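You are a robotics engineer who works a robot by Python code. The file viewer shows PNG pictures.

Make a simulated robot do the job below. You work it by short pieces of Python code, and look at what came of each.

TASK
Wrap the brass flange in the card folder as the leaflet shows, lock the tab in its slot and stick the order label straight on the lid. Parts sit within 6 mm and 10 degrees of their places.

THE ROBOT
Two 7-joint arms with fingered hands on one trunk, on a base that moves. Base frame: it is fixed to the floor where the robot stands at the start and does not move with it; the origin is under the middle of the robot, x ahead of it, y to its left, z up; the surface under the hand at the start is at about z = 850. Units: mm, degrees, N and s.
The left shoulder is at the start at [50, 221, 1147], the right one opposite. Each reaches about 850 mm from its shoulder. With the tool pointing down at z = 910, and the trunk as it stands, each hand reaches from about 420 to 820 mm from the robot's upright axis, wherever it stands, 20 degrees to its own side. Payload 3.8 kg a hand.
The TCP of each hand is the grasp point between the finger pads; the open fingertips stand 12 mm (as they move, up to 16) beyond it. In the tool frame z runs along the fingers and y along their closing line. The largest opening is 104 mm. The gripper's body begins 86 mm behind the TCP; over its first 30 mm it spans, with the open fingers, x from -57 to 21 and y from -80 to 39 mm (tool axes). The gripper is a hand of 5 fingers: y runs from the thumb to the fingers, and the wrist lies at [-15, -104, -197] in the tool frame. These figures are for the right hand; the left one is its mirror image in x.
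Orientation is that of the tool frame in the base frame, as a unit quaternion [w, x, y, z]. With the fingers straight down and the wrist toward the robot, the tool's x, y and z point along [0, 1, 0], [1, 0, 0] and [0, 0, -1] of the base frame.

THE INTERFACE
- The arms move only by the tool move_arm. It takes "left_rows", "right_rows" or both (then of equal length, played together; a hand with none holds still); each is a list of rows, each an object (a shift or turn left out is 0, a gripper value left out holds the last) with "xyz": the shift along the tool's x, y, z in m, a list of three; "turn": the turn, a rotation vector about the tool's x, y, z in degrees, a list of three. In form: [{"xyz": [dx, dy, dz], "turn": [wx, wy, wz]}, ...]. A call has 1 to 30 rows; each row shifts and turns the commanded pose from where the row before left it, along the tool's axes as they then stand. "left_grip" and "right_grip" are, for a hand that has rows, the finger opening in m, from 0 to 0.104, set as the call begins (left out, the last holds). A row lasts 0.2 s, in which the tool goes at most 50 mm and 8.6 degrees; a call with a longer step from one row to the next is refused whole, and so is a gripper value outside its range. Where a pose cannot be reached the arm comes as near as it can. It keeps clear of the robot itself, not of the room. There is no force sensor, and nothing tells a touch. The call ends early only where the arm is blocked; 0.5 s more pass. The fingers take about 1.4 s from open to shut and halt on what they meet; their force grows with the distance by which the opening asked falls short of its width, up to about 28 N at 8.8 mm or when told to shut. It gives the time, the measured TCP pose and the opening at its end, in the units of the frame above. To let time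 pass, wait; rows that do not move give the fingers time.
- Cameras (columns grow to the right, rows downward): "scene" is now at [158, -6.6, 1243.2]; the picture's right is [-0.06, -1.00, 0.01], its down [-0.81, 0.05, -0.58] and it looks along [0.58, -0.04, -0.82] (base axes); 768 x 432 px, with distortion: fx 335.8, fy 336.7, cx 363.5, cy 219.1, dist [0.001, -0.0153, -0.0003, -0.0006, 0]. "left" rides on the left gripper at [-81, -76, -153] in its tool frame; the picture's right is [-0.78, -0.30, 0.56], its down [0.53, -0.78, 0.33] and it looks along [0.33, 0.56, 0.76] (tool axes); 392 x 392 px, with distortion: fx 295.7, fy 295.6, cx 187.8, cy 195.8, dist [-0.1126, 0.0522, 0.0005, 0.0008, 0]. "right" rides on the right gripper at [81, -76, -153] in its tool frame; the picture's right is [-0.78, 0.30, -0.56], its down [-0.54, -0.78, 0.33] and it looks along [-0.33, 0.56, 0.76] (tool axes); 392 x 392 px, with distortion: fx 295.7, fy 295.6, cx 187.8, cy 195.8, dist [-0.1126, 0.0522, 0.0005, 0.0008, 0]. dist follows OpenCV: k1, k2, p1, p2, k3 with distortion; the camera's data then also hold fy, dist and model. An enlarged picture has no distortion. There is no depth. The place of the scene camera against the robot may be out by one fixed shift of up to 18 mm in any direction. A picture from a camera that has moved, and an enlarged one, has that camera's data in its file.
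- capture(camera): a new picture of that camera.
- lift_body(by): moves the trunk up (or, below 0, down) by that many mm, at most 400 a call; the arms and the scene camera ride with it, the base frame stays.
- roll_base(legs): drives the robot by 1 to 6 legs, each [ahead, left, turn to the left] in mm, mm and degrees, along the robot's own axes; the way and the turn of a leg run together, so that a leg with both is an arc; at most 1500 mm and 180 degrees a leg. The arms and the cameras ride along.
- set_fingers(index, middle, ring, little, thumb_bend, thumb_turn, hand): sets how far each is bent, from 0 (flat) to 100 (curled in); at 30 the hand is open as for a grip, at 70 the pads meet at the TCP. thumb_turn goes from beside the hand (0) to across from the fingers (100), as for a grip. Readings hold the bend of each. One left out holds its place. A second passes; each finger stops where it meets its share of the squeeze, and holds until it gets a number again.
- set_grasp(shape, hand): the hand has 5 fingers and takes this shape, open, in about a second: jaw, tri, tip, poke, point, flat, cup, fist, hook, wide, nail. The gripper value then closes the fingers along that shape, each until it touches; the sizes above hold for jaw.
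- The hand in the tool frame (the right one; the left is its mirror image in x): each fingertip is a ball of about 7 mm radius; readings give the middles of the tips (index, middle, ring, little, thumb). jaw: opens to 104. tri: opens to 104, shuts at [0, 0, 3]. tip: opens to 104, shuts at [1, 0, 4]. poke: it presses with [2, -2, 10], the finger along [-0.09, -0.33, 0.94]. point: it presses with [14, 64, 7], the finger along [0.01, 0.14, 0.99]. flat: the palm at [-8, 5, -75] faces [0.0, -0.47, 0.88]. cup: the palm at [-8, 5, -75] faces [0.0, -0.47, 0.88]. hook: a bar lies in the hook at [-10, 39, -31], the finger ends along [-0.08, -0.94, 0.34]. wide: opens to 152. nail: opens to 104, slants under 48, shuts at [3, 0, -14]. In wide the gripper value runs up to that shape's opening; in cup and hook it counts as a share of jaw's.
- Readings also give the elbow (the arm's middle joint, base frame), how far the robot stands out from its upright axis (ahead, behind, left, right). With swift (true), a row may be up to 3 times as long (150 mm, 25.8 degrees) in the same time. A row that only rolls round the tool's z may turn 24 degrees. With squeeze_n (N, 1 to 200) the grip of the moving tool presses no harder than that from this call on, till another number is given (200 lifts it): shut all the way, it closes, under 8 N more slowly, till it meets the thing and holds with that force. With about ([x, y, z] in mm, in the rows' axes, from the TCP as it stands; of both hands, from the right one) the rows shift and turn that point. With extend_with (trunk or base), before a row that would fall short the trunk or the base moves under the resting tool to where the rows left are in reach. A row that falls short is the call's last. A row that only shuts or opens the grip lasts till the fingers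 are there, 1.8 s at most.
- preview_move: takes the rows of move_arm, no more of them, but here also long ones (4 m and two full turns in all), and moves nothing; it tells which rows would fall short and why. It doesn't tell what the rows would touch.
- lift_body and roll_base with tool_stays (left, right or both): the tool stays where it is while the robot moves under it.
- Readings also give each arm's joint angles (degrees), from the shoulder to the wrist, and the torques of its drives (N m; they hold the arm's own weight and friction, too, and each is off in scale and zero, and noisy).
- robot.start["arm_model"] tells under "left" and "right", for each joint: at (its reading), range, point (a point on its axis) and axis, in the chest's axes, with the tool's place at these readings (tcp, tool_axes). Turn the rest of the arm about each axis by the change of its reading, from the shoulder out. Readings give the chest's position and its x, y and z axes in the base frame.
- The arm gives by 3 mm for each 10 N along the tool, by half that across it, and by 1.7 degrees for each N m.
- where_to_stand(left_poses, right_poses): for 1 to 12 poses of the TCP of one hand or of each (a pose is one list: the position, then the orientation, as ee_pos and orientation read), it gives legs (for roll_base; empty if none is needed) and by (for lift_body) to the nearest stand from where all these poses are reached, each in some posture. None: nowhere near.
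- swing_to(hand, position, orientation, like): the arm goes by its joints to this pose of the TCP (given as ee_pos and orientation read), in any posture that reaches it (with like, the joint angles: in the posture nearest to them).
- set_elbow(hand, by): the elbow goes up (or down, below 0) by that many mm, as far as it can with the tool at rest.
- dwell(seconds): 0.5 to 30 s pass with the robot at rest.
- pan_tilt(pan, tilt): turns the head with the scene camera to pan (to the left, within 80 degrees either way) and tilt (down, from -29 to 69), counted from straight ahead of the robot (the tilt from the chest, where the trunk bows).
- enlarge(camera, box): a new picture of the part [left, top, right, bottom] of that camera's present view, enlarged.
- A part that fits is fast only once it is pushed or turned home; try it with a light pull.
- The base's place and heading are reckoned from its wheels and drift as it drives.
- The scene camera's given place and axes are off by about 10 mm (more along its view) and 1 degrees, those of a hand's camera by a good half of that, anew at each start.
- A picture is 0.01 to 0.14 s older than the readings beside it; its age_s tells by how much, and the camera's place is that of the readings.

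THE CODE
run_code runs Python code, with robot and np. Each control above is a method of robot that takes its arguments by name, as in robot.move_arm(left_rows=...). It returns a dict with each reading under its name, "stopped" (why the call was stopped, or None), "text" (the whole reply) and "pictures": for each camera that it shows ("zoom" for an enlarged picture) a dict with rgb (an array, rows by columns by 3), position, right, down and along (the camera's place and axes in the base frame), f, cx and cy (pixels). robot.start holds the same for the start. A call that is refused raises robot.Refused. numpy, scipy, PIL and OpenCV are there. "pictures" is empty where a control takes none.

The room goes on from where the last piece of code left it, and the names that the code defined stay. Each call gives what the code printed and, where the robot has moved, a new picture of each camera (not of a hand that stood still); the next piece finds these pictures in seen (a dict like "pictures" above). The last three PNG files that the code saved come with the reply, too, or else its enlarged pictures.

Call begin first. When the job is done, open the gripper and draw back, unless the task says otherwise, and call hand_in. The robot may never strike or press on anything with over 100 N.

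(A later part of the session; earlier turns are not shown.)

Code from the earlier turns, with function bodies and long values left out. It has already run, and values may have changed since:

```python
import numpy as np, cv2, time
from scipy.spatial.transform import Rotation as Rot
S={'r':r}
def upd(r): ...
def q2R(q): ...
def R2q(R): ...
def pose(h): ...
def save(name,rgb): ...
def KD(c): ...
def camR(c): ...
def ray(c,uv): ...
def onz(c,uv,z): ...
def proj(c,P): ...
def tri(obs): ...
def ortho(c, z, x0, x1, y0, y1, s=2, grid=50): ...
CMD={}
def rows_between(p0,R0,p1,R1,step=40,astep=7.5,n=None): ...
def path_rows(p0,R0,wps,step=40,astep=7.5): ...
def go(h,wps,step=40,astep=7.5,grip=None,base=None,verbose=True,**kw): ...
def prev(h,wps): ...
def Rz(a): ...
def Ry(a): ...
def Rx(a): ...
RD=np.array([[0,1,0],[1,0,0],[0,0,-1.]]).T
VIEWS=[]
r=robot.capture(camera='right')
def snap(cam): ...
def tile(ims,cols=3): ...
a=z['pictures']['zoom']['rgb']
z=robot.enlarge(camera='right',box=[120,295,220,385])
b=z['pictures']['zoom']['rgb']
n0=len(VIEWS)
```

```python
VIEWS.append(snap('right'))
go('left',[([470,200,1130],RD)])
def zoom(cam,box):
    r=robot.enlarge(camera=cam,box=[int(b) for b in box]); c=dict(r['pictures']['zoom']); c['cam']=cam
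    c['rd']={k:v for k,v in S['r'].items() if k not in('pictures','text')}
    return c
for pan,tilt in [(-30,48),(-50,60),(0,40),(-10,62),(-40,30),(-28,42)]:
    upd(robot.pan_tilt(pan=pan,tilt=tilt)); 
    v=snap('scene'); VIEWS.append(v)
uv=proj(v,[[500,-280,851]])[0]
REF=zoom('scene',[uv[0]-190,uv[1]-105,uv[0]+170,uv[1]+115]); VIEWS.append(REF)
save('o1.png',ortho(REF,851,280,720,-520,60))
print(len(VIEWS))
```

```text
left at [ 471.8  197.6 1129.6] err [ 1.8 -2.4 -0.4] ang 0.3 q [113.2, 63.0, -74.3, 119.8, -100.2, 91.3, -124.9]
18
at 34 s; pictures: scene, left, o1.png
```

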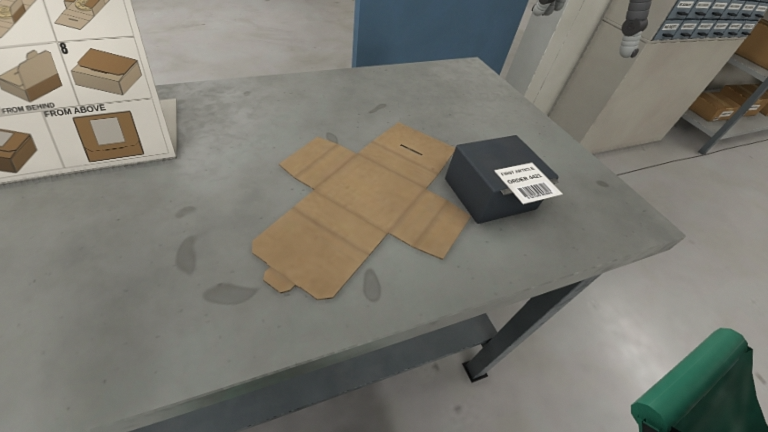

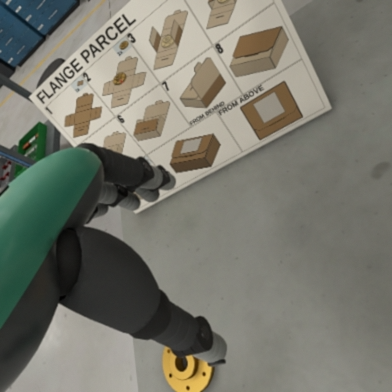

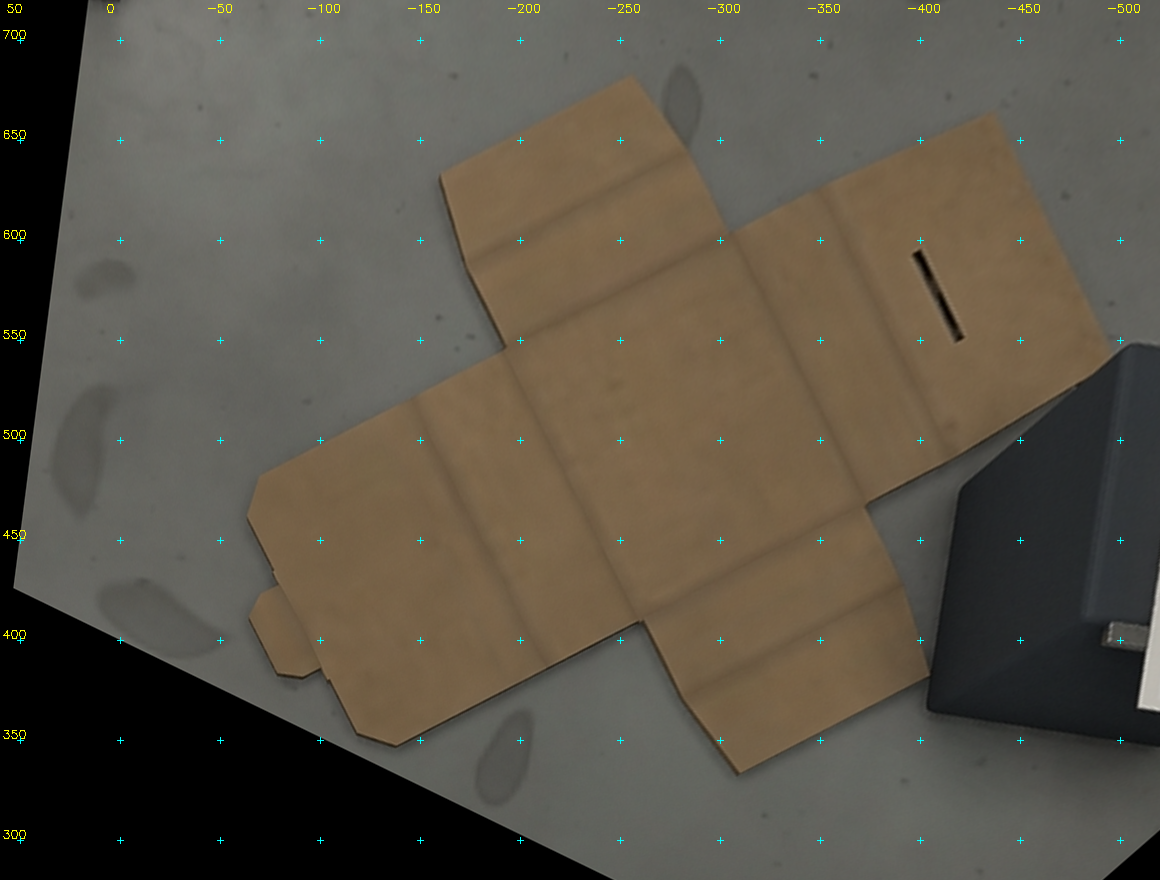

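```python
from scipy.optimize import least_squares
pix={'A1':(441,175),'A2':(632,76),'B_ll':(507,348),'B_lr':(731,231),'B_nr':(866,504),'B_nl':(642,620),'N1':(738,771),'N2':(929,676),
'S1':(996,112),'slot':(938,296),'L1':(254,497),'L2':(376,739),'tab':(272,645),
'st1':(105,279),'st2':(82,450),'st3':(155,617),'st4':(505,757),'st5':(682,95)}
names=list(pix)
PW={k:np.array([720-v/2,60-u/2,851.]) for k,(u,v) in pix.items()}
CAL={'scene':np.zeros(9),'left':np.zeros(9),'right':np.zeros(9)}
def cc(c,cal=None):
    cal=CAL if cal is None else cal
    x=cal[c['cam']]; R=camR(c); d=dict(c)
    R2=Rot.from_rotvec(np.radians(x[3:6])).as_matrix()@R
    d['position']=np.array(c['position'])+R.T@x[:3]+x[6:9]
    d['right'],d['down'],d['along']=R2
    return d
def feat(im,stain):
    im=im.astype(np.float32)
    if stain: return cv2.GaussianBlur(im.mean(2),(0,0),1.5)
    return cv2.GaussianBlur(im[...,0]-0.75*im[...,2],(0,0),1.5)
def patch(c,P,h,s=2):
    return ortho(c,P[2],P[0]-h,P[0]+h,P[1]-h,P[1]+h,s=s,grid=0)
refuv={k:proj(REF,PW[k])[0] for k in names}
def match(search,thr):
    obs=[]
    for k in names:
        st=k.startswith('st'); h=30 if (st or k in('slot','tab')) else 18
        Pr=onz(cc(REF),refuv[k],PW[k][2])
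        T=feat(patch(cc(REF),Pr,h),st)
        for i,v in enumerate(VIEWS):
            if v is REF: obs.append((i,k,refuv[k],1)); continue
            c=cc(v); uv=proj(c,PW[k])[0]; H,W=v['rgb'].shape[:2]
            if not(5<uv[0]<W-5 and 5<uv[1]<H-5): continue
            I=feat(patch(c,PW[k],h+search),st)
            m=cv2.matchTemplate(I,T,cv2.TM_CCOEFF_NORMED)
            _,mx,_,(a,b)=cv2.minMaxLoc(m)
            if mx<(thr-0.1 if st else thr) or a in(0,m.shape[1]-1) or b in(0,m.shape[0]-1): continue
            da=(m[b,a-1]-m[b,a+1])/(2*(m[b,a-1]+m[b,a+1]-2*mx)); db=(m[b-1,a]-m[b+1,a])/(2*(m[b-1,a]+m[b+1,a]-2*mx))
            P=PW[k]+np.array([search-(b+db)/2,search-(a+da)/2,0])
            obs.append((i,k,proj(c,P)[0],mx))
    return obs
def BA(obs):
    def unpack(x):
        cal={'scene':x[:9],'left':np.r_[x[9:15],0,0,0],'right':np.r_[x[15:21],0,0,0]}
        return cal,{k:x[21+3*j:24+3*j] for j,k in enumerate(names)}
    def res(x):
        cal,P=unpack(x); cs=[cc(v,cal) for v in VIEWS]
        r=[(proj(cs[i],P[k])[0]-uv)*300/cs[i]['f']/0.5 for i,k,uv,_ in obs]
        pr=np.r_[x[:3]/7,x[3:6]/0.7,x[6:9]/10,x[9:12]/4,x[12:15]/0.5,x[15:18]/4,x[18:21]/0.5]
        return np.r_[np.concatenate(r),pr]
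    x0=np.r_[CAL['scene'],CAL['left'][:6],CAL['right'][:6],np.concatenate([PW[k] for k in names])]
    s=least_squares(res,x0,loss='soft_l1')
    cal,P=unpack(s.x); CAL.update(cal); PW.update(P)
    r=res(s.x)[:2*len(obs)].reshape(-1,2)*0.5
    print('n',len(obs),'median px',np.median(np.linalg.norm(r,axis=1)),'max',np.abs(r).max())
    return r
obs=match(40,0.92); r=BA(obs)
obs=match(8,0.92); r=BA(obs)
print(CAL)
for k in names: print(k,PW[k],sum(o[1]==k for o in obs))
for i,v in enumerate(VIEWS):
    m=[j for j,o in enumerate(obs) if o[0]==i]
    if m: print(i,v['cam'],len(m),r[m].mean(0),r[m].std(0))
```

```text
n 197 median px 0.3870490690472954 max 63.97513956757927
n 191 median px 0.2848934823701108 max 24.337131226697892
{'scene': array([-14.185,   4.397,  -1.977,   0.612,  -0.281,   0.814,   4.186,  -2.99 , -13.424]), 'left': array([ 2.971, -4.29 ,  0.382,  0.56 , -0.56 ,  0.072,  0.   ,  0.   ,  0.   ]), 'right': array([-1.134, -0.142,  0.181, -0.31 , -0.091, -0.754,  0.   ,  0.   ,  0.   ])}
A1 [ 609.232 -142.644  849.529] 15
A2 [ 655.356 -232.275  850.57 ] 16
B_ll [ 528.91  -175.178  849.289] 16
B_lr [ 584.504 -280.592  850.057] 17
B_nr [ 457.42  -347.814  849.872] 14
B_nl [ 401.634 -241.652  849.018] 14
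N1 [ 330.262 -289.231  848.824] 9
N2 [ 376.136 -379.727  850.06 ] 13
S1 [ 641.653 -406.006  850.386] 12
slot [ 555.315 -380.355  850.321] 11
L1 [457.321 -54.754 849.664] 12
L2 [ 342.273 -113.662  852.258] 3
tab [388.517 -64.218 848.285] 8
st1 [545.914  14.637 861.548] 1
st2 [475.589  -6.556 845.867] 9
st3 [414.351 -16.092 868.671] 7
st4 [ 344.519 -186.074  826.411] 2
st5 [ 648.692 -257.156  848.773] 12
0 right 7 [-0.115  0.206] [0.061 0.127]
1 right 11 [-0.761 -0.476] [0.2   0.249]
2 right 6 [0.716 0.596] [0.158 0.273]
3 right 7 [-0.265  0.1  ] [0.932 0.265]
4 right 10 [0.075 0.135] [0.314 0.158]
5 right 6 [ 0.043 -1.126] [0.217 0.361]
6 left 8 [0.307 0.447] [0.104 0.24 ]
7 left 10 [-0.077  0.339] [0.134 0.168]
8 left 9 [ 0.318 -0.344] [0.227 0.254]
9 left 11 [-0.134 -0.294] [1.522 0.168]
10 right 6 [0.455 0.186] [0.266 0.095]
11 scene 15 [-0.025  0.035] [0.264 0.18 ]
12 scene 12 [-0.203 -0.025] [0.728 0.173]
13 scene 15 [-0.01   0.152] [0.384 0.352]
14 scene 10 [-0.025 -0.045] [0.276 0.471]
15 scene 15 [0.099 0.066] [0.108 0.171]
16 scene 15 [0.045 0.118] [0.17  0.267]
17 scene 18 [ 1.341 -1.335] [5.586 4.047]
at 34 s; pictures: none, as the robot has not moved
```

```python
obs=[o for o in obs if o[1] not in('st1','st3','st4','L2')]
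r=BA(obs); obs=[o for o,e in zip(obs,r) if np.abs(e).max()<2.0]; r=BA(obs); print(CAL)
for k in names: print(k,PW[k])
ctr=np.mean([PW[k] for k in('B_ll','B_lr','B_nr','B_nl')],0)
u=(PW['B_lr']-PW['B_ll'])+(PW['B_nr']-PW['B_nl']); v=(PW['B_ll']-PW['B_nl'])+(PW['B_lr']-PW['B_nr'])
print(ctr,np.linalg.norm(u)/2,np.linalg.norm(v)/2,np.degrees(np.arctan2(u[1],u[0])),np.degrees(np.arctan2(v[1],v[0])))
def orthoF(c,O,ang,z,a0,a1,b0,b1,s=2,grid=20):
    # frame: a = heading ang (up in picture), b = left
    R=Rz(ang)
    As=a1-np.arange(int((a1-a0)*s))/s; Bs=b1-np.arange(int((b1-b0)*s))/s
    A,B=np.meshgrid(As,Bs,indexing='ij')
    P=np.stack([A.ravel(),B.ravel(),np.zeros(A.size)],1)@R.T+np.array([O[0],O[1],z])
    uv=proj(c,P).reshape(A.shape+(2,)).astype(np.float32)
    im=np.ascontiguousarray(cv2.remap(np.asarray(c['rgb']),uv[...,0],uv[...,1],cv2.INTER_CUBIC))
    if grid:
        for a in np.arange(np.ceil(a0/grid)*grid,a1,grid):
            v=int(round((a1-a)*s)); cv2.putText(im,str(int(a)),(2,v+4),0,0.4,(255,255,0),1)
            for b in np.arange(np.ceil(b0/grid)*grid,b1,grid):
                cv2.drawMarker(im,(int(round((b1-b)*s)),v),(0,255,255),0,5,1)
        for b in np.arange(np.ceil(b0/grid)*grid,b1,grid):
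            cv2.putText(im,str(int(b)),(int((b1-b)*s)-12,12),0,0.4,(255,255,0),1)
    return im
ANG=np.degrees(np.arctan2(v[1],v[0])); O=ctr.copy()
save('o1.png',orthoF(cc(REF),O,ANG,849.7,-180,180,-210,240,s=3))
```

```text
n 178 median px 0.2755118092246608 max 24.350262189439615
n 176 median px 0.2748574453813436 max 1.5967624725280525
{'scene': array([-14.583,   4.31 ,  -2.027,   0.584,  -0.309,   0.819,   3.976,  -3.014, -14.021]), 'left': array([ 2.871, -4.906,  0.201,  0.646, -0.573,  0.028,  0.   ,  0.   ,  0.   ]), 'right': array([-0.926, -0.249,  0.412, -0.285, -0.046, -0.771,  0.   ,  0.   ,  0.   ])}
A1 [ 609.293 -142.638  849.218]
A2 [ 655.372 -232.272  850.317]
B_ll [ 528.944 -175.156  849.003]
B_lr [ 584.512 -280.587  849.813]
B_nr [ 457.431 -347.806  849.625]
B_nl [ 401.621 -241.616  848.769]
N1 [ 330.309 -289.201  848.471]
N2 [ 376.125 -379.67   849.825]
S1 [ 641.531 -405.927  850.257]
slot [ 555.29  -380.33   850.139]
L1 [457.288 -54.7   849.437]
L2 [-2626.36   7787.72  10938.298]
tab [388.377 -64.166 848.179]
st1 [1300.07  -135.565  680.238]
st2 [475.093  -6.824 846.091]
st3 [-22998.509  18634.503 -16236.299]
st4 [  1217.7   -36896.191  -5140.055]
st5 [ 648.679 -257.139  848.553]
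[ 493.127 -261.291  849.303] 119.57369103018047 143.69405746083092 -62.24160116845726 27.7201210189631
at 34 s; pictures: o1.png
```

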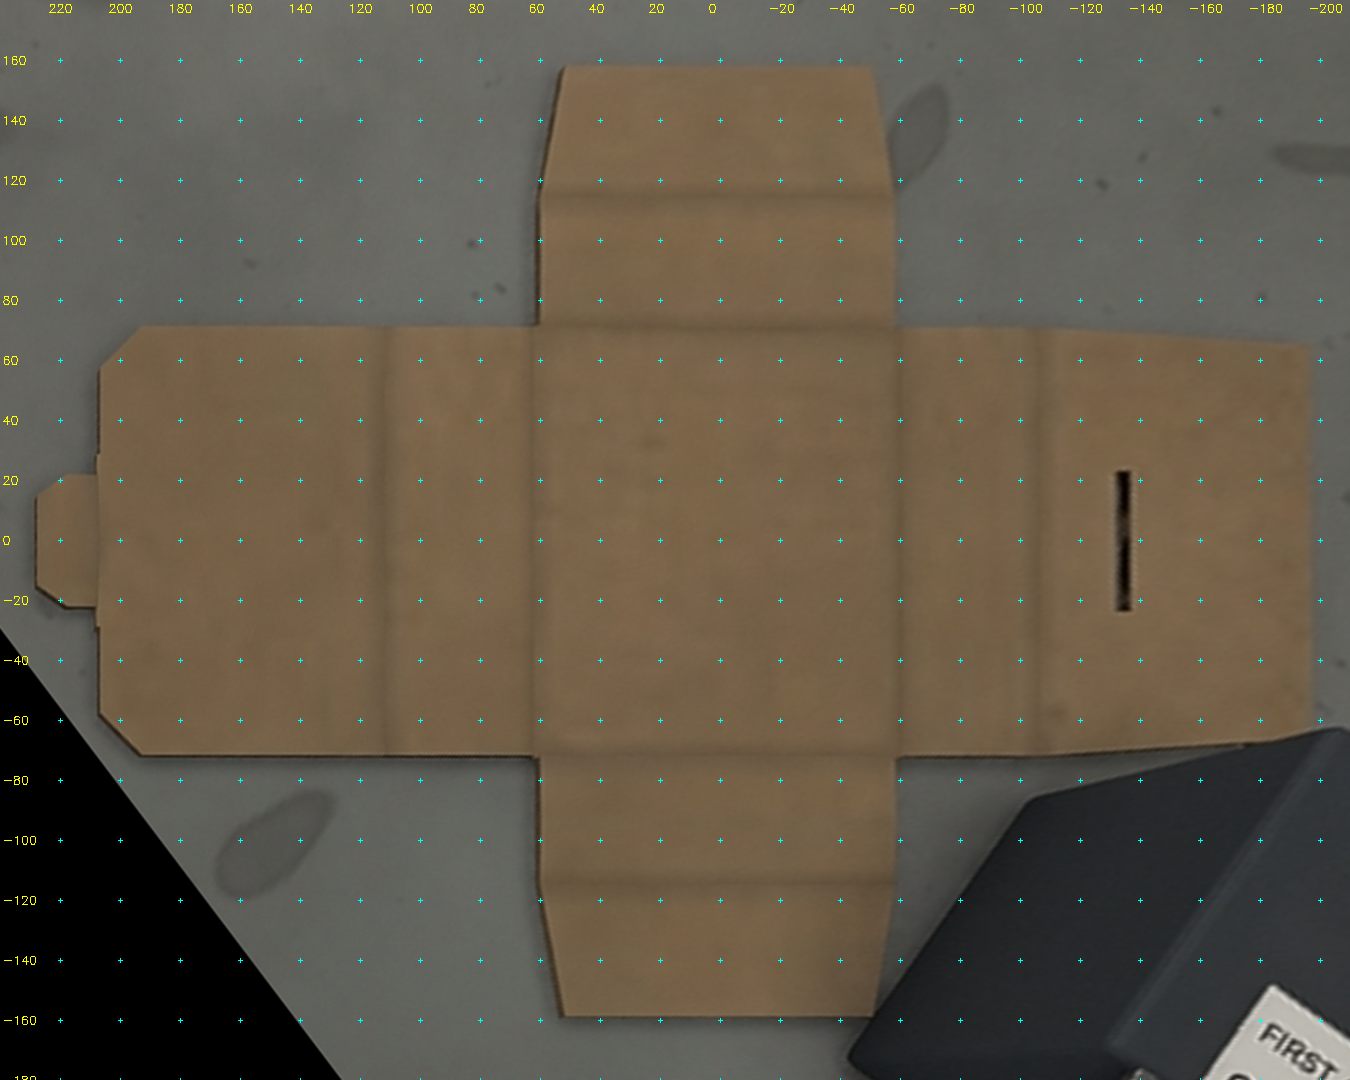

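```python
ZT=847.5
def W(a,b,z): return np.array([O[0],O[1],0])+Rz(ANG)@np.array([a,b,z],float)
sc=snap('scene')
for i,(a,b) in enumerate([(0,210),(-140,40),(0,-135)]):
    uv=proj(cc(sc),W(a,b,850))[0]
    z=zoom('scene',[uv[0]-56,uv[1]-32,uv[0]+56,uv[1]+32]); save(f'z{i}.png',z['rgb'])
```

```text
at 34 s; pictures: z0.png, z1.png, z2.png
```

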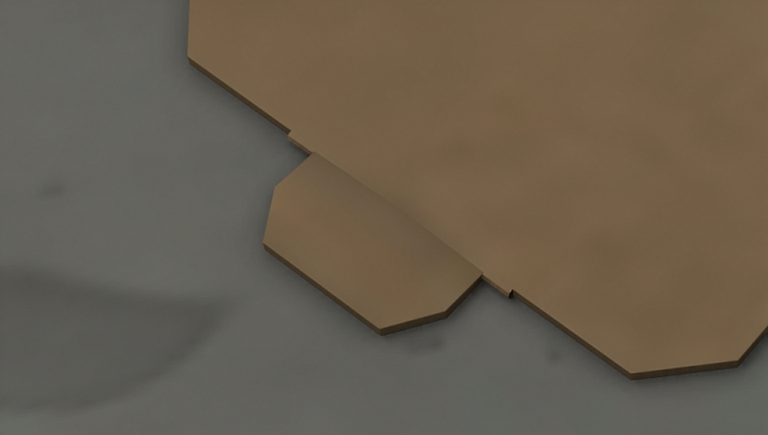

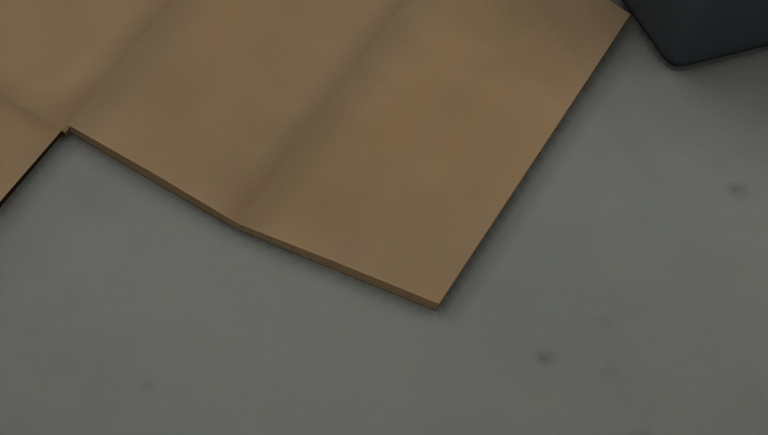

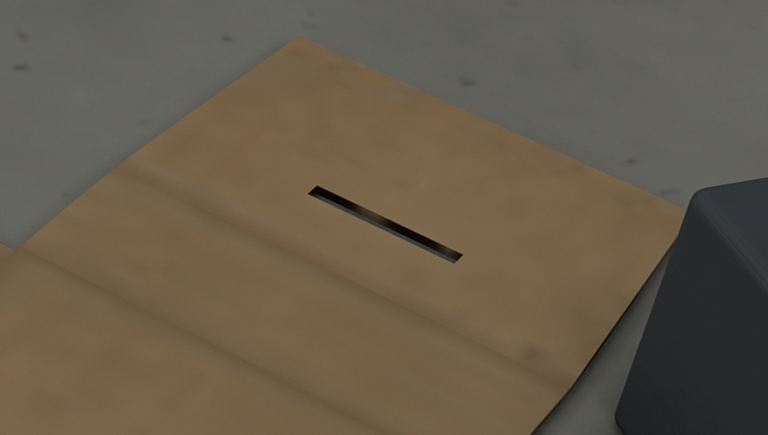

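```python
Rside=Rz(90)@RD
print(prev('right',[([470,-200,1080],Rside)])['text'])
print(prev('right',[([470,-200,1080],Rz(70)@RD)])['text'])
go('right',[([470,-200,1080],Rz(70)@RD)])
upd(robot.pan_tilt(pan=-22,tilt=22))
def tips(h): return np.array(S['r'][h+'_fingertips'],float)
def tipsW(h):
    p,R=pose(h); return p+tips(h)@R.T
def zat(cam,P,hw,name=None):
    c=snap(cam); uv=proj(cc(c),P)[0]; H,Wd=c['rgb'].shape[:2]; hh=hw*H/Wd
    u=np.clip(uv[0],hw,Wd-hw); v=np.clip(uv[1],hh,H-hh)
    z=zoom(cam,[u-hw,v-hh,u+hw,v+hh])
    if name: save(name,z['rgb'])
    return z
ims=[]
r=upd(robot.set_grasp(shape='nail',hand='right'))
for g in [0.104,0.06,0.045,0.03,0.01]:
    r=upd(robot.move_arm(right_rows=[{}],right_grip=g))
    print(g,r['right_finger_gap'],r['right_bend'],r['right_fingertips'])
    ims.append(zat('scene',pose('right')[0]+[0,0,25],100)['rgb'])
save('t.png',tile(ims[:1]+ims[2:],2))
```

```text
every row is in reach
right fingertips at the last pose, as now bent (base frame): [[462.0, -140.0, 1077.0], [479.0, -139.0, 1076.0], [496.0, -139.0, 1080.0], [511.0, -141.0, 1099.0], [468.0, -257.0, 1077.0]]
every row is in reach
right fingertips at the last pose, as now bent (base frame): [[482.0, -142.0, 1077.0], [498.0, -146.0, 1076.0], [514.0, -152.0, 1080.0], [528.0, -159.0, 1099.0], [448.0, -254.0, 1078.0]]
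right at [ 468.  -197.2 1079. ] err [-2.   2.8 -1. ] ang 0.5 q [90.0, 64.0, -59.1, 104.9, 110.6, -81.3, -27.4]
0.104 97.6 [31.0, 93.0, 94.0, 96.0, 30.0, 97.0] [[-0.2, 58.4, 1.4], [-8.8, -4.1, -46.2], [-25.5, -8.5, -54.2], [-35.0, -9.1, -61.1], [0.6, -60.1, 1.9]]
0.06 62.0 [55.0, 94.0, 95.0, 97.0, 43.0, 100.0] [[1.4, 32.0, -5.2], [-9.1, -3.4, -48.2], [-24.6, -6.7, -56.0], [-36.2, -7.9, -62.9], [0.4, -33.4, -2.9]]
0.045 43.7 [63.0, 93.0, 95.0, 96.0, 40.0, 100.0] [[0.3, 29.2, -13.9], [-9.1, -4.1, -47.4], [-24.9, -6.9, -54.5], [-36.3, -8.5, -62.8], [0.7, -30.1, -15.2]]
0.03 30.3 [70.0, 93.0, 95.0, 96.0, 50.0, 100.0] [[2.6, 22.1, -13.7], [-9.1, -4.1, -47.4], [-24.9, -6.9, -54.5], [-35.8, -8.0, -60.7], [2.3, -23.0, -15.1]]
0.01 9.8 [74.0, 93.0, 95.0, 97.0, 50.0, 100.0] [[3.8, 10.3, -13.9], [-9.3, -3.6, -48.0], [-24.7, -6.9, -56.8], [-37.0, -7.9, -62.0], [2.1, -12.5, -15.8]]
at 45 s; pictures: scene, right, t.png
```

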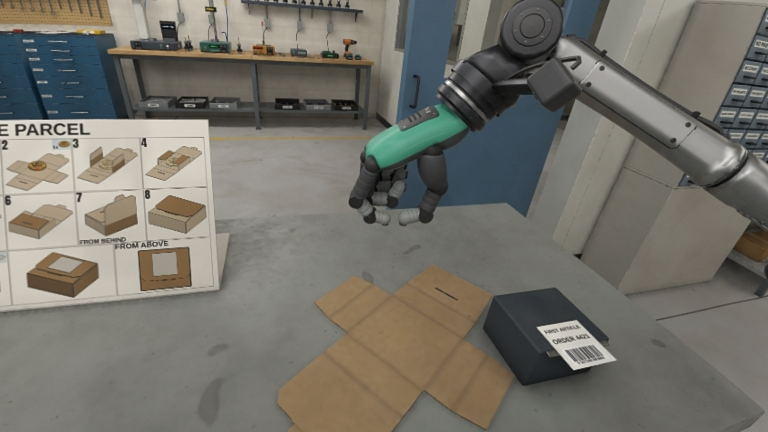

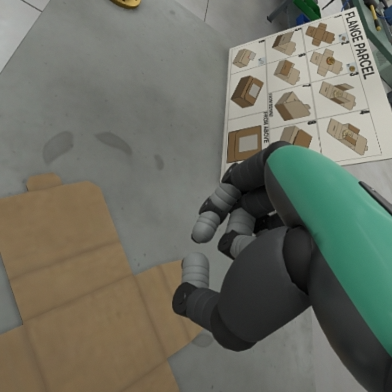

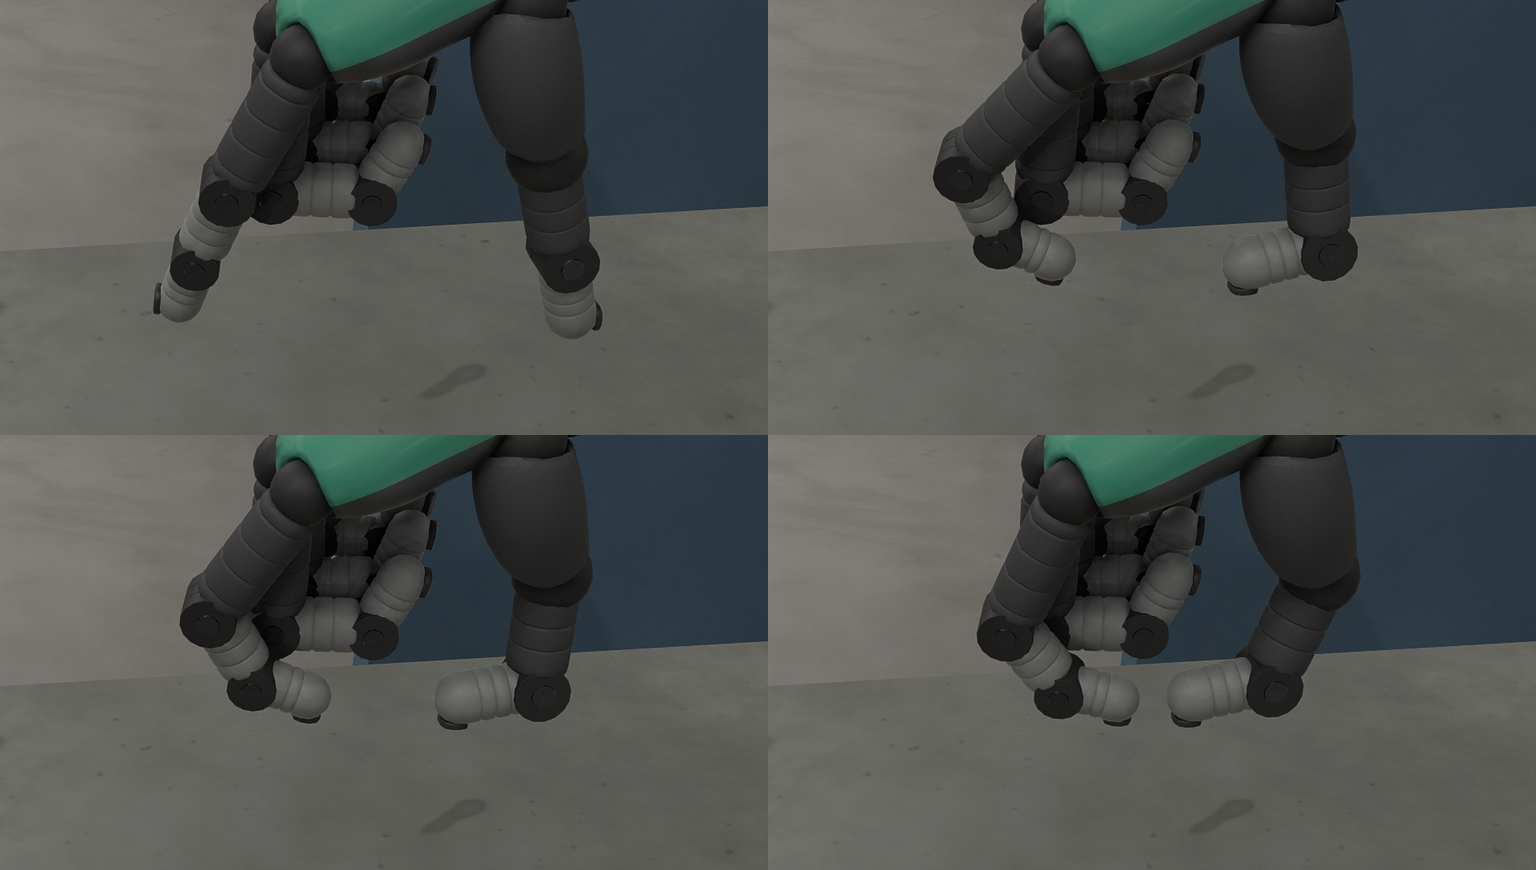

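```python
c=cc(snap('scene')); P=np.array([420,-190,1150.])
x=c['position']-P; x/=np.linalg.norm(x)
zz=np.array([0,0,-1.]); zz-=x*(zz@x); zz/=np.linalg.norm(zz); R=np.stack([x,np.cross(zz,x),zz],1)
print(prev('right',[(P,R)])['text'])
go('right',[(P,R)],grip=0.03)
upd(robot.pan_tilt(pan=-28,tilt=12))
def toolview(c,h,x,y0,y1,z0,z1,s=10,grid=10,axis='yz'):
    p,R=pose(h)
    ys=y1-np.arange(int((y1-y0)*s))/s; zs=z0+np.arange(int((z1-z0)*s))/s
    Zz,Y=np.meshgrid(zs,ys,indexing='ij')
    P=np.stack([np.full(Y.size,x),Y.ravel(),Zz.ravel()],1)@R.T+p
    uv=proj(c,P).reshape(Y.shape+(2,)).astype(np.float32)
    im=np.ascontiguousarray(cv2.remap(np.asarray(c['rgb']),uv[...,0],uv[...,1],cv2.INTER_CUBIC))
    im=np.clip(im.astype(float)*1.6,0,255).astype(np.uint8)
    for z in np.arange(np.ceil(z0/grid)*grid,z1,grid):
        v=int((z-z0)*s); cv2.putText(im,str(int(z)),(2,v+4),0,0.4,(255,255,0),1)
        for y in np.arange(np.ceil(y0/grid)*grid,y1,grid): cv2.drawMarker(im,(int((y1-y)*s),v),(0,255,255),0,5,1)
    for y in np.arange(np.ceil(y0/grid)*grid,y1,grid): cv2.putText(im,str(int(y)),(int((y1-y)*s)-8,12),0,0.4,(255,255,0),1)
    for t in tips(h)[[0,4]]: cv2.drawMarker(im,(int((y1-t[1])*s),int((t[2]-z0)*s)),(255,0,0),0,9,1)
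    return im
p,R=pose('right')
z=zat('scene',p+R@[0,0,-20],72)
print(tips('right'))
save('t.png',toolview(cc(z),'right',2,-60,60,-50,10))
```

```text
every row is in reach
right fingertips at the last pose, as now bent (base frame): [[426.0, -184.0, 1165.0], [440.0, -210.0, 1191.0], [453.0, -222.0, 1192.0], [464.0, -230.0, 1192.0], [415.0, -204.0, 1166.0]]
right at [ 418.  -191.  1150.7] err [-2.  -1.   0.7] ang 0.3 q [96.9, 65.6, -58.5, 101.0, 126.3, -88.0, -4.1]
[[  1.9  23.  -12.7]
 [ -8.7  -4.3 -47.3]
 [-24.7  -6.7 -54.6]
 [-37.   -7.9 -62. ]
 [  2.1 -22.5 -14.5]]
at 48 s; pictures: scene, right, t.png
```

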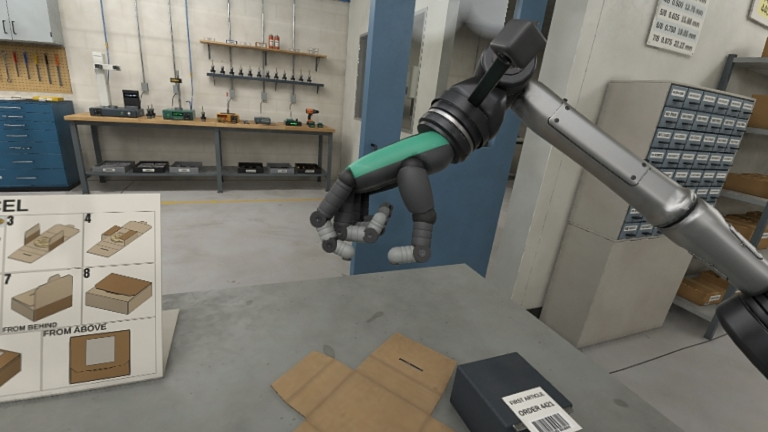

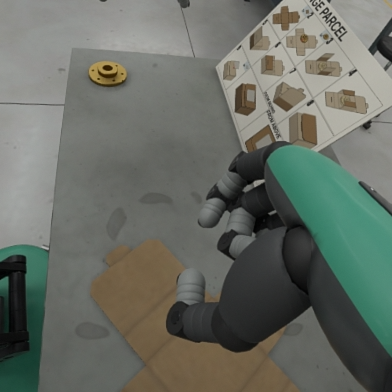

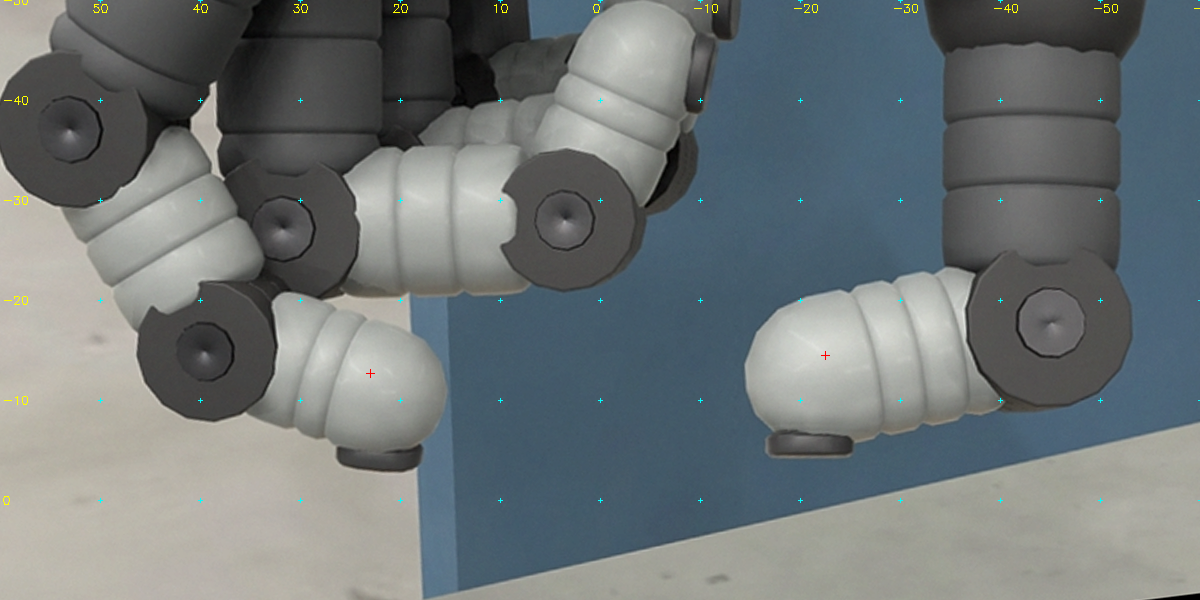

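```python
go('right',[([400,-450,1120],RD)])
upd(robot.set_grasp(shape='jaw',hand='right'))
upd(robot.lift_body(by=100))
print(S['r']['text'])
upd(robot.pan_tilt(pan=0,tilt=50))
sc=snap('scene')
save('o1.png',ortho(cc(sc),848,180,950,-750,600,s=1,grid=50))
```

```text
right at [ 400.6 -450.4 1121.3] err [ 0.6 -0.4  1.3] ang 0.3 q [98.6, 102.9, -60.8, 114.5, 94.4, -81.2, 13.4]
clock: 52.6
left_ee_pos: [470.8, 200.1, 1228.6]
left_orientation: [0.0, 0.708, 0.706, 0.0]
left_finger_gap: 103.7
left_shape: jaw
left_bend: [30.0, 30.0, 30.0, 30.0, 30.0, 97.0]
left_fingertips: [[-6.4, 57.6, 2.9], [11.3, 59.0, 3.7], [27.5, 60.1, 0.3], [43.4, 57.3, -19.1], [-0.1, -59.1, 2.9]]
left_joint angles: [93.5, 57.4, -59.8, 114.8, -107.5, 96.2, -128.9]
left_joint torques: [17.53, -1.41, 8.07, -0.6, -0.55, -0.19, -0.1]
left_elbow: [201.4, 451.8, 1268.2]
right_ee_pos: [402.2, -451.3, 1219.7]
right_orientation: [0.001, 0.707, 0.708, -0.001]
right_finger_gap: 103.4
right_shape: jaw
right_bend: [30.0, 30.0, 30.0, 30.0, 33.0, 98.0]
right_fingertips: [[6.1, 58.4, 2.6], [-11.2, 59.1, 2.9], [-27.5, 59.3, 0.0], [-42.9, 57.3, -19.0], [0.0, -59.3, 2.3]]
right_joint angles: [63.6, 102.5, -36.7, 110.7, 96.5, -74.5, 13.4]
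right_joint torques: [5.79, 6.4, 7.82, -1.44, -0.24, 0.74, 0.11]
right_elbow: [-4.6, -511.0, 1293.7]
trunk travel left (down, up): [-325.0, 131.0]
robot x, y, heading: [2.9, -1.7, 0.1]
stands out: [548.0, 316.0, 529.0, 574.0]
chest position: [-15.1, 0.7, 1252.3]
chest axes: [[0.9988, 0.0, -0.0485], [0.0, 1.0, 0.0], [0.0485, 0.0, 0.9988]]
head pan, tilt: [-27.9, 11.9]
at 54 s; pictures: scene, right, left, o1.png
```

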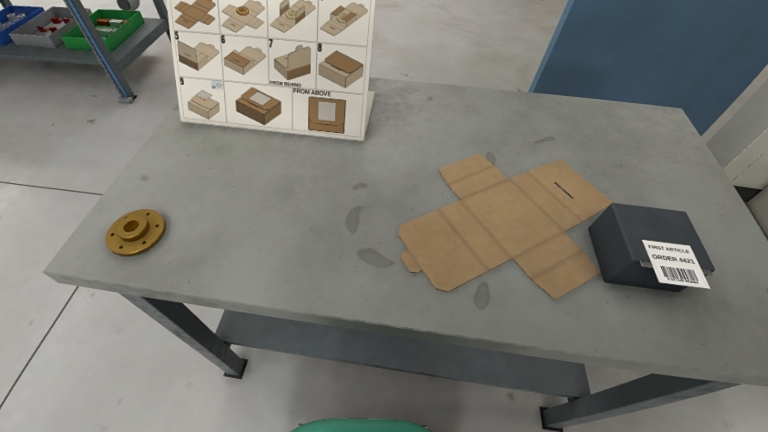

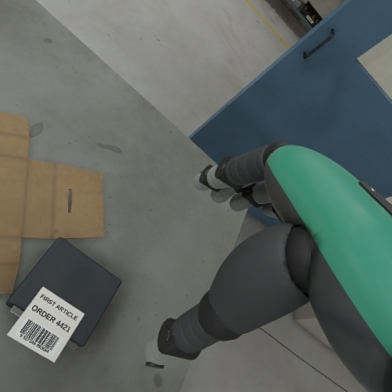

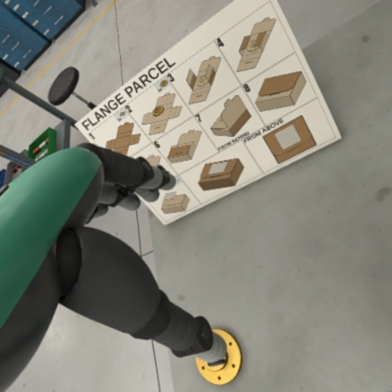

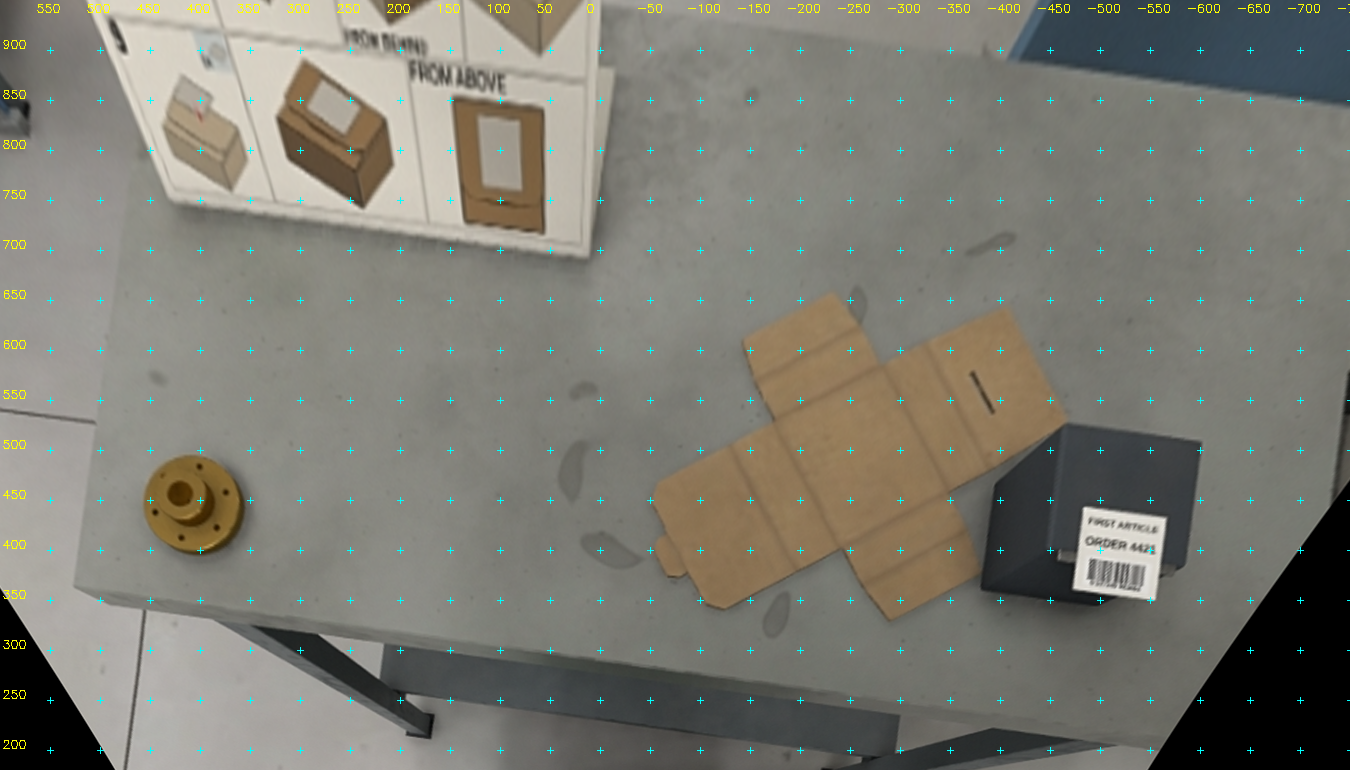

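```python
r=upd(robot.roll_base(legs=[[-70,-100,0]]))
print(r['robot x, y, heading'],r['left_ee_pos'],r['right_ee_pos'])
upd(robot.pan_tilt(pan=-10,tilt=48))
CARD=np.array([(71.5,61),(71.5,111.5),(71.5,193),(57.5,207),(28.5,207),(22,207.5),(22,218),(15,228),(-15,228),(-22,218),(-22,207.5),(-28.5,207),(-57.5,207),(-71.5,193),(-71.5,111.5),(-71.5,60),
(-114.5,59.5),(-158.5,52),(-158.5,-52),(-114.5,-58.5),(-71.5,-59),(-71.5,-106.5),(-65,-196.5),(65,-196.5),(71.5,-106.5),(71.5,-59),(114.5,-58.5),(158.5,-52),(158.5,52),(114.5,59.5)])
def fit_flat(c,x0,poly=CARD,z=849.7,edges=None,search=(25,8,3)):
    im=np.asarray(c['rgb']).astype(np.float32); F=cv2.GaussianBlur((im[...,0]-im[...,2]),(0,0),0.7)
    pts=[];nr=[]
    for i in range(len(poly)):
        if edges is not None and i not in edges: continue
        a,b=poly[i],poly[(i+1)%len(poly)]; L=np.linalg.norm(b-a)
        if L<12: continue
        t=(b-a)/L; n=np.array([t[1],-t[0]])
        for s in np.arange(4,L-3,4): pts.append(a+t*s); nr.append(n)
    pts=np.array(pts);nr=np.array(nr); x=np.array(x0,float)
    for sr in search:
        R=Rz(x[2])[:2,:2]; P=pts@R.T+x[:2]; N=nr@R.T
        ds=np.arange(-sr-2,sr+2.01,0.25)
        Q=P[:,None,:]+ds[None,:,None]*N[:,None,:]
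        uv=proj(c,np.c_[Q.reshape(-1,2),np.full(Q.size//2,z)]).reshape(len(P),len(ds),2).astype(np.float32)
        val=cv2.remap(F,uv[...,0],uv[...,1],cv2.INTER_LINEAR)
        g=val[:,:-8]-val[:,8:]; j=g.argmax(1); ok=g.max(1)>12; d=ds[4:-4][j]
        T=P+d[:,None]*N
        def res(y):
            R=Rz(y[2])[:2,:2]; return (((pts@R.T+y[:2])-T)*N).sum(1)[ok]
        s=least_squares(res,x,loss='cauchy',f_scale=max(sr/5,0.7)); x=s.x
    print('fit',x,'n',ok.sum(),'/',len(ok),'med',np.median(np.abs(s.fun)))
    return x
def scard(hw=170):
    return zat('scene',W(0,10,850),hw)
z=scard(); x=fit_flat(cc(z),[O[0],O[1],ANG]); O[:2]=x[:2]; ANG=x[2]
```

```text
[-65.2, -103.2, 0.0] [401.2, 98.9, 1230.2] [332.5, -551.8, 1219.1]
fit [ 492.12  -262.765   27.691] n 303 / 316 med 0.24798819513945364
at 57 s; pictures: scene, right, left, 108_zoom.png
```

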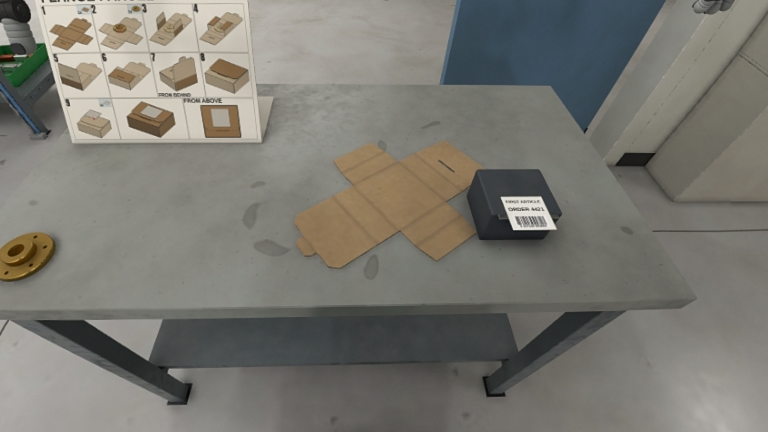

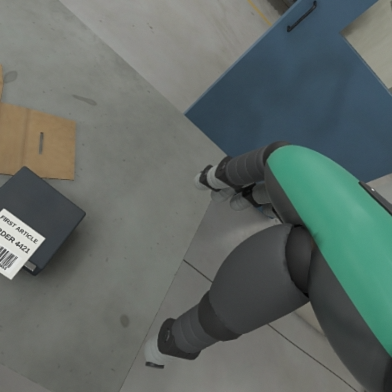

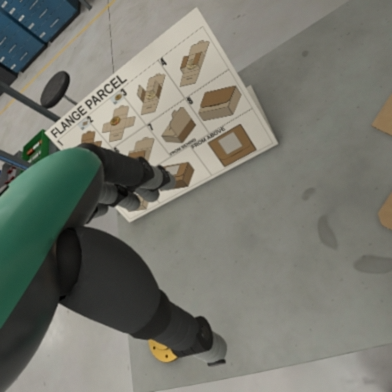

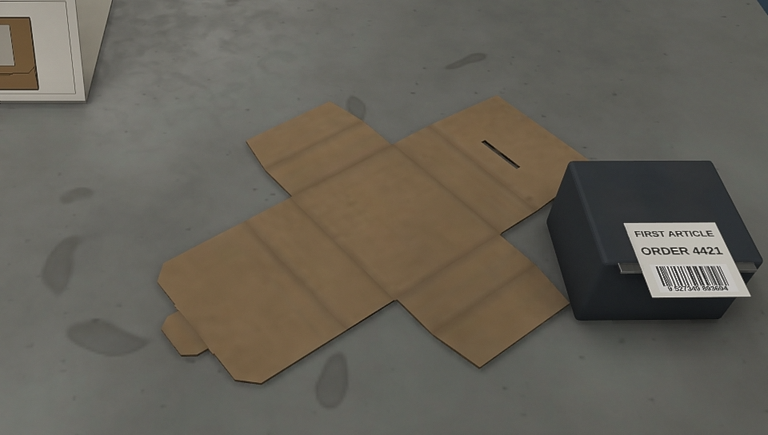

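```python
Rg=Rz(ANG+10)@RD
go('right',[(W(0,0,1050),Rg),(W(0,0,900),Rg)],grip=0.09)
go('right',[(W(0,0,875),Rg)])
def st(h):
    r=S['r']; p,R=pose(h)
    return f"{p} tips {tipsW(h)[[0,1,4],2]} tool {tips(h)[0]} {tips(h)[4]} tq {r[h+'_joint torques']}"
print(st('right'))
for i in range(8):
    r=upd(robot.move_arm(right_rows=[{'xyz':[0,0,0.002]}])); print(i,st('right'))
```

```text
right at [ 494.2 -263.2  902. ] err [ 2.1 -0.4  2. ] ang 0.1 q [51.2, 43.3, -56.7, 87.1, 63.0, -53.4, -3.4]
right at [ 493.  -261.7  873.2] err [ 0.9  1.1 -1.8] ang 0.1 q [49.2, 42.1, -57.4, 84.7, 62.0, -50.5, -4.6]
[ 493.  -261.7  873.2] tips [868.901 868.816 870.295] tool [ 6.2 52.4  4.2] [  0.1 -53.2   3. ] tq [15.09, 3.73, 7.28, 4.0, -0.08, 0.75, 0.14]
0 [ 493.  -262.9  871.8] tips [867.436 867.398 868.944] tool [ 6.2 52.4  4.2] [  0.1 -53.2   3. ] tq [14.96, 3.63, 7.39, 4.15, 0.01, 0.9, 0.07]
1 [ 492.3 -261.2  868.7] tips [864.336 864.298 865.844] tool [ 6.2 52.4  4.2] [  0.1 -53.2   3. ] tq [15.02, 2.78, 7.21, 3.82, -0.02, 0.88, 0.07]
2 [ 491.3 -261.8  867.3] tips [862.936 862.898 864.444] tool [ 6.2 52.4  4.2] [  0.1 -53.2   3. ] tq [15.04, 2.82, 7.17, 3.52, 0.05, 0.85, 0.04]
3 [ 491.3 -262.9  865.8] tips [861.436 861.398 862.944] tool [ 6.2 52.4  4.2] [  0.1 -53.2   3. ] tq [15.01, 2.76, 7.3, 3.67, -0.01, 0.85, 0.06]
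4 [ 492.5 -261.8  863.3] tips [859.135 859.067 860.253] tool [ 6.2 52.4  4.2] [  0.1 -53.2   3. ] tq [13.35, 4.09, 6.44, 2.84, -0.05, 0.47, 0.04]
5 [ 492.1 -261.9  862.8] tips [858.94  858.937 859.421] tool [ 6.2 52.4  4.2] [  0.1 -53.2   3. ] tq [11.28, 3.87, 5.01, 2.59, -0.14, 0.04, 0.09]
6 [ 491.8 -261.4  863.7] tips [860.174 860.157 860.497] tool [ 6.2 52.4  4.2] [ -0.5 -52.7   2.5] tq [10.46, 3.7, 4.42, 2.82, -0.06, -0.04, 0.11]
7 [ 491.7 -262.3  863.6] tips [860.144 860.191 859.498] tool [ 6.2 52.4  4.2] [  0.5 -52.7   3.3] tq [9.87, 3.19, 3.42, 1.36, -0.18, -0.49, 0.01]
at 66 s; pictures: scene, right
```

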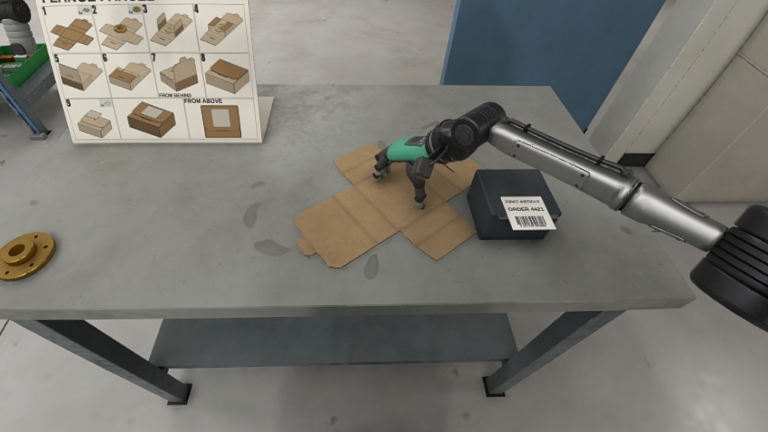

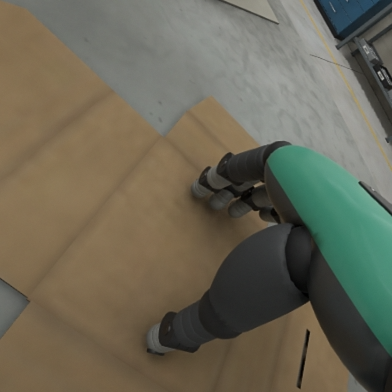

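```python
def rel(h,wps,step=15,astep=4,**kw):
    # wps: list of (world shift, world rotation matrix or None), cumulative from the present pose
    p,R=pose(h)
    return go(h,[(p+np.array(d,float),(R if Q is None else Q@R)) for d,Q in wps],step=step,astep=astep,**kw)
p,R=pose('right'); Rc=Rg
go('right',[(p+[-15,90,0],Rc),(p+[-22,170,0],Rz(-ANG)@Rc)],step=10,astep=3,base=(p,Rc))
print(st('right'))
rel('right',[([0,0,60],None)])
```

```text
right at [470.  -91.9 863.6] err [0.3 0.4 0. ] ang 0.8 q [46.3, 17.2, -61.7, 85.6, 17.6, -68.5, 49.2]
[470.  -91.9 863.6] tips [859.058 860.267 859.924] tool [ 5.9 49.   5.2] [ -0.5 -51.7   3. ] tq [9.65, -1.58, 2.4, 2.34, 0.42, -0.03, 0.03]
right at [471.7 -92.5 917.8] err [ 1.7 -0.6 -5.8] ang 0.6 q [49.7, 17.2, -58.7, 90.2, 21.3, -76.4, 47.1]
at 72 s; pictures: scene, right
```

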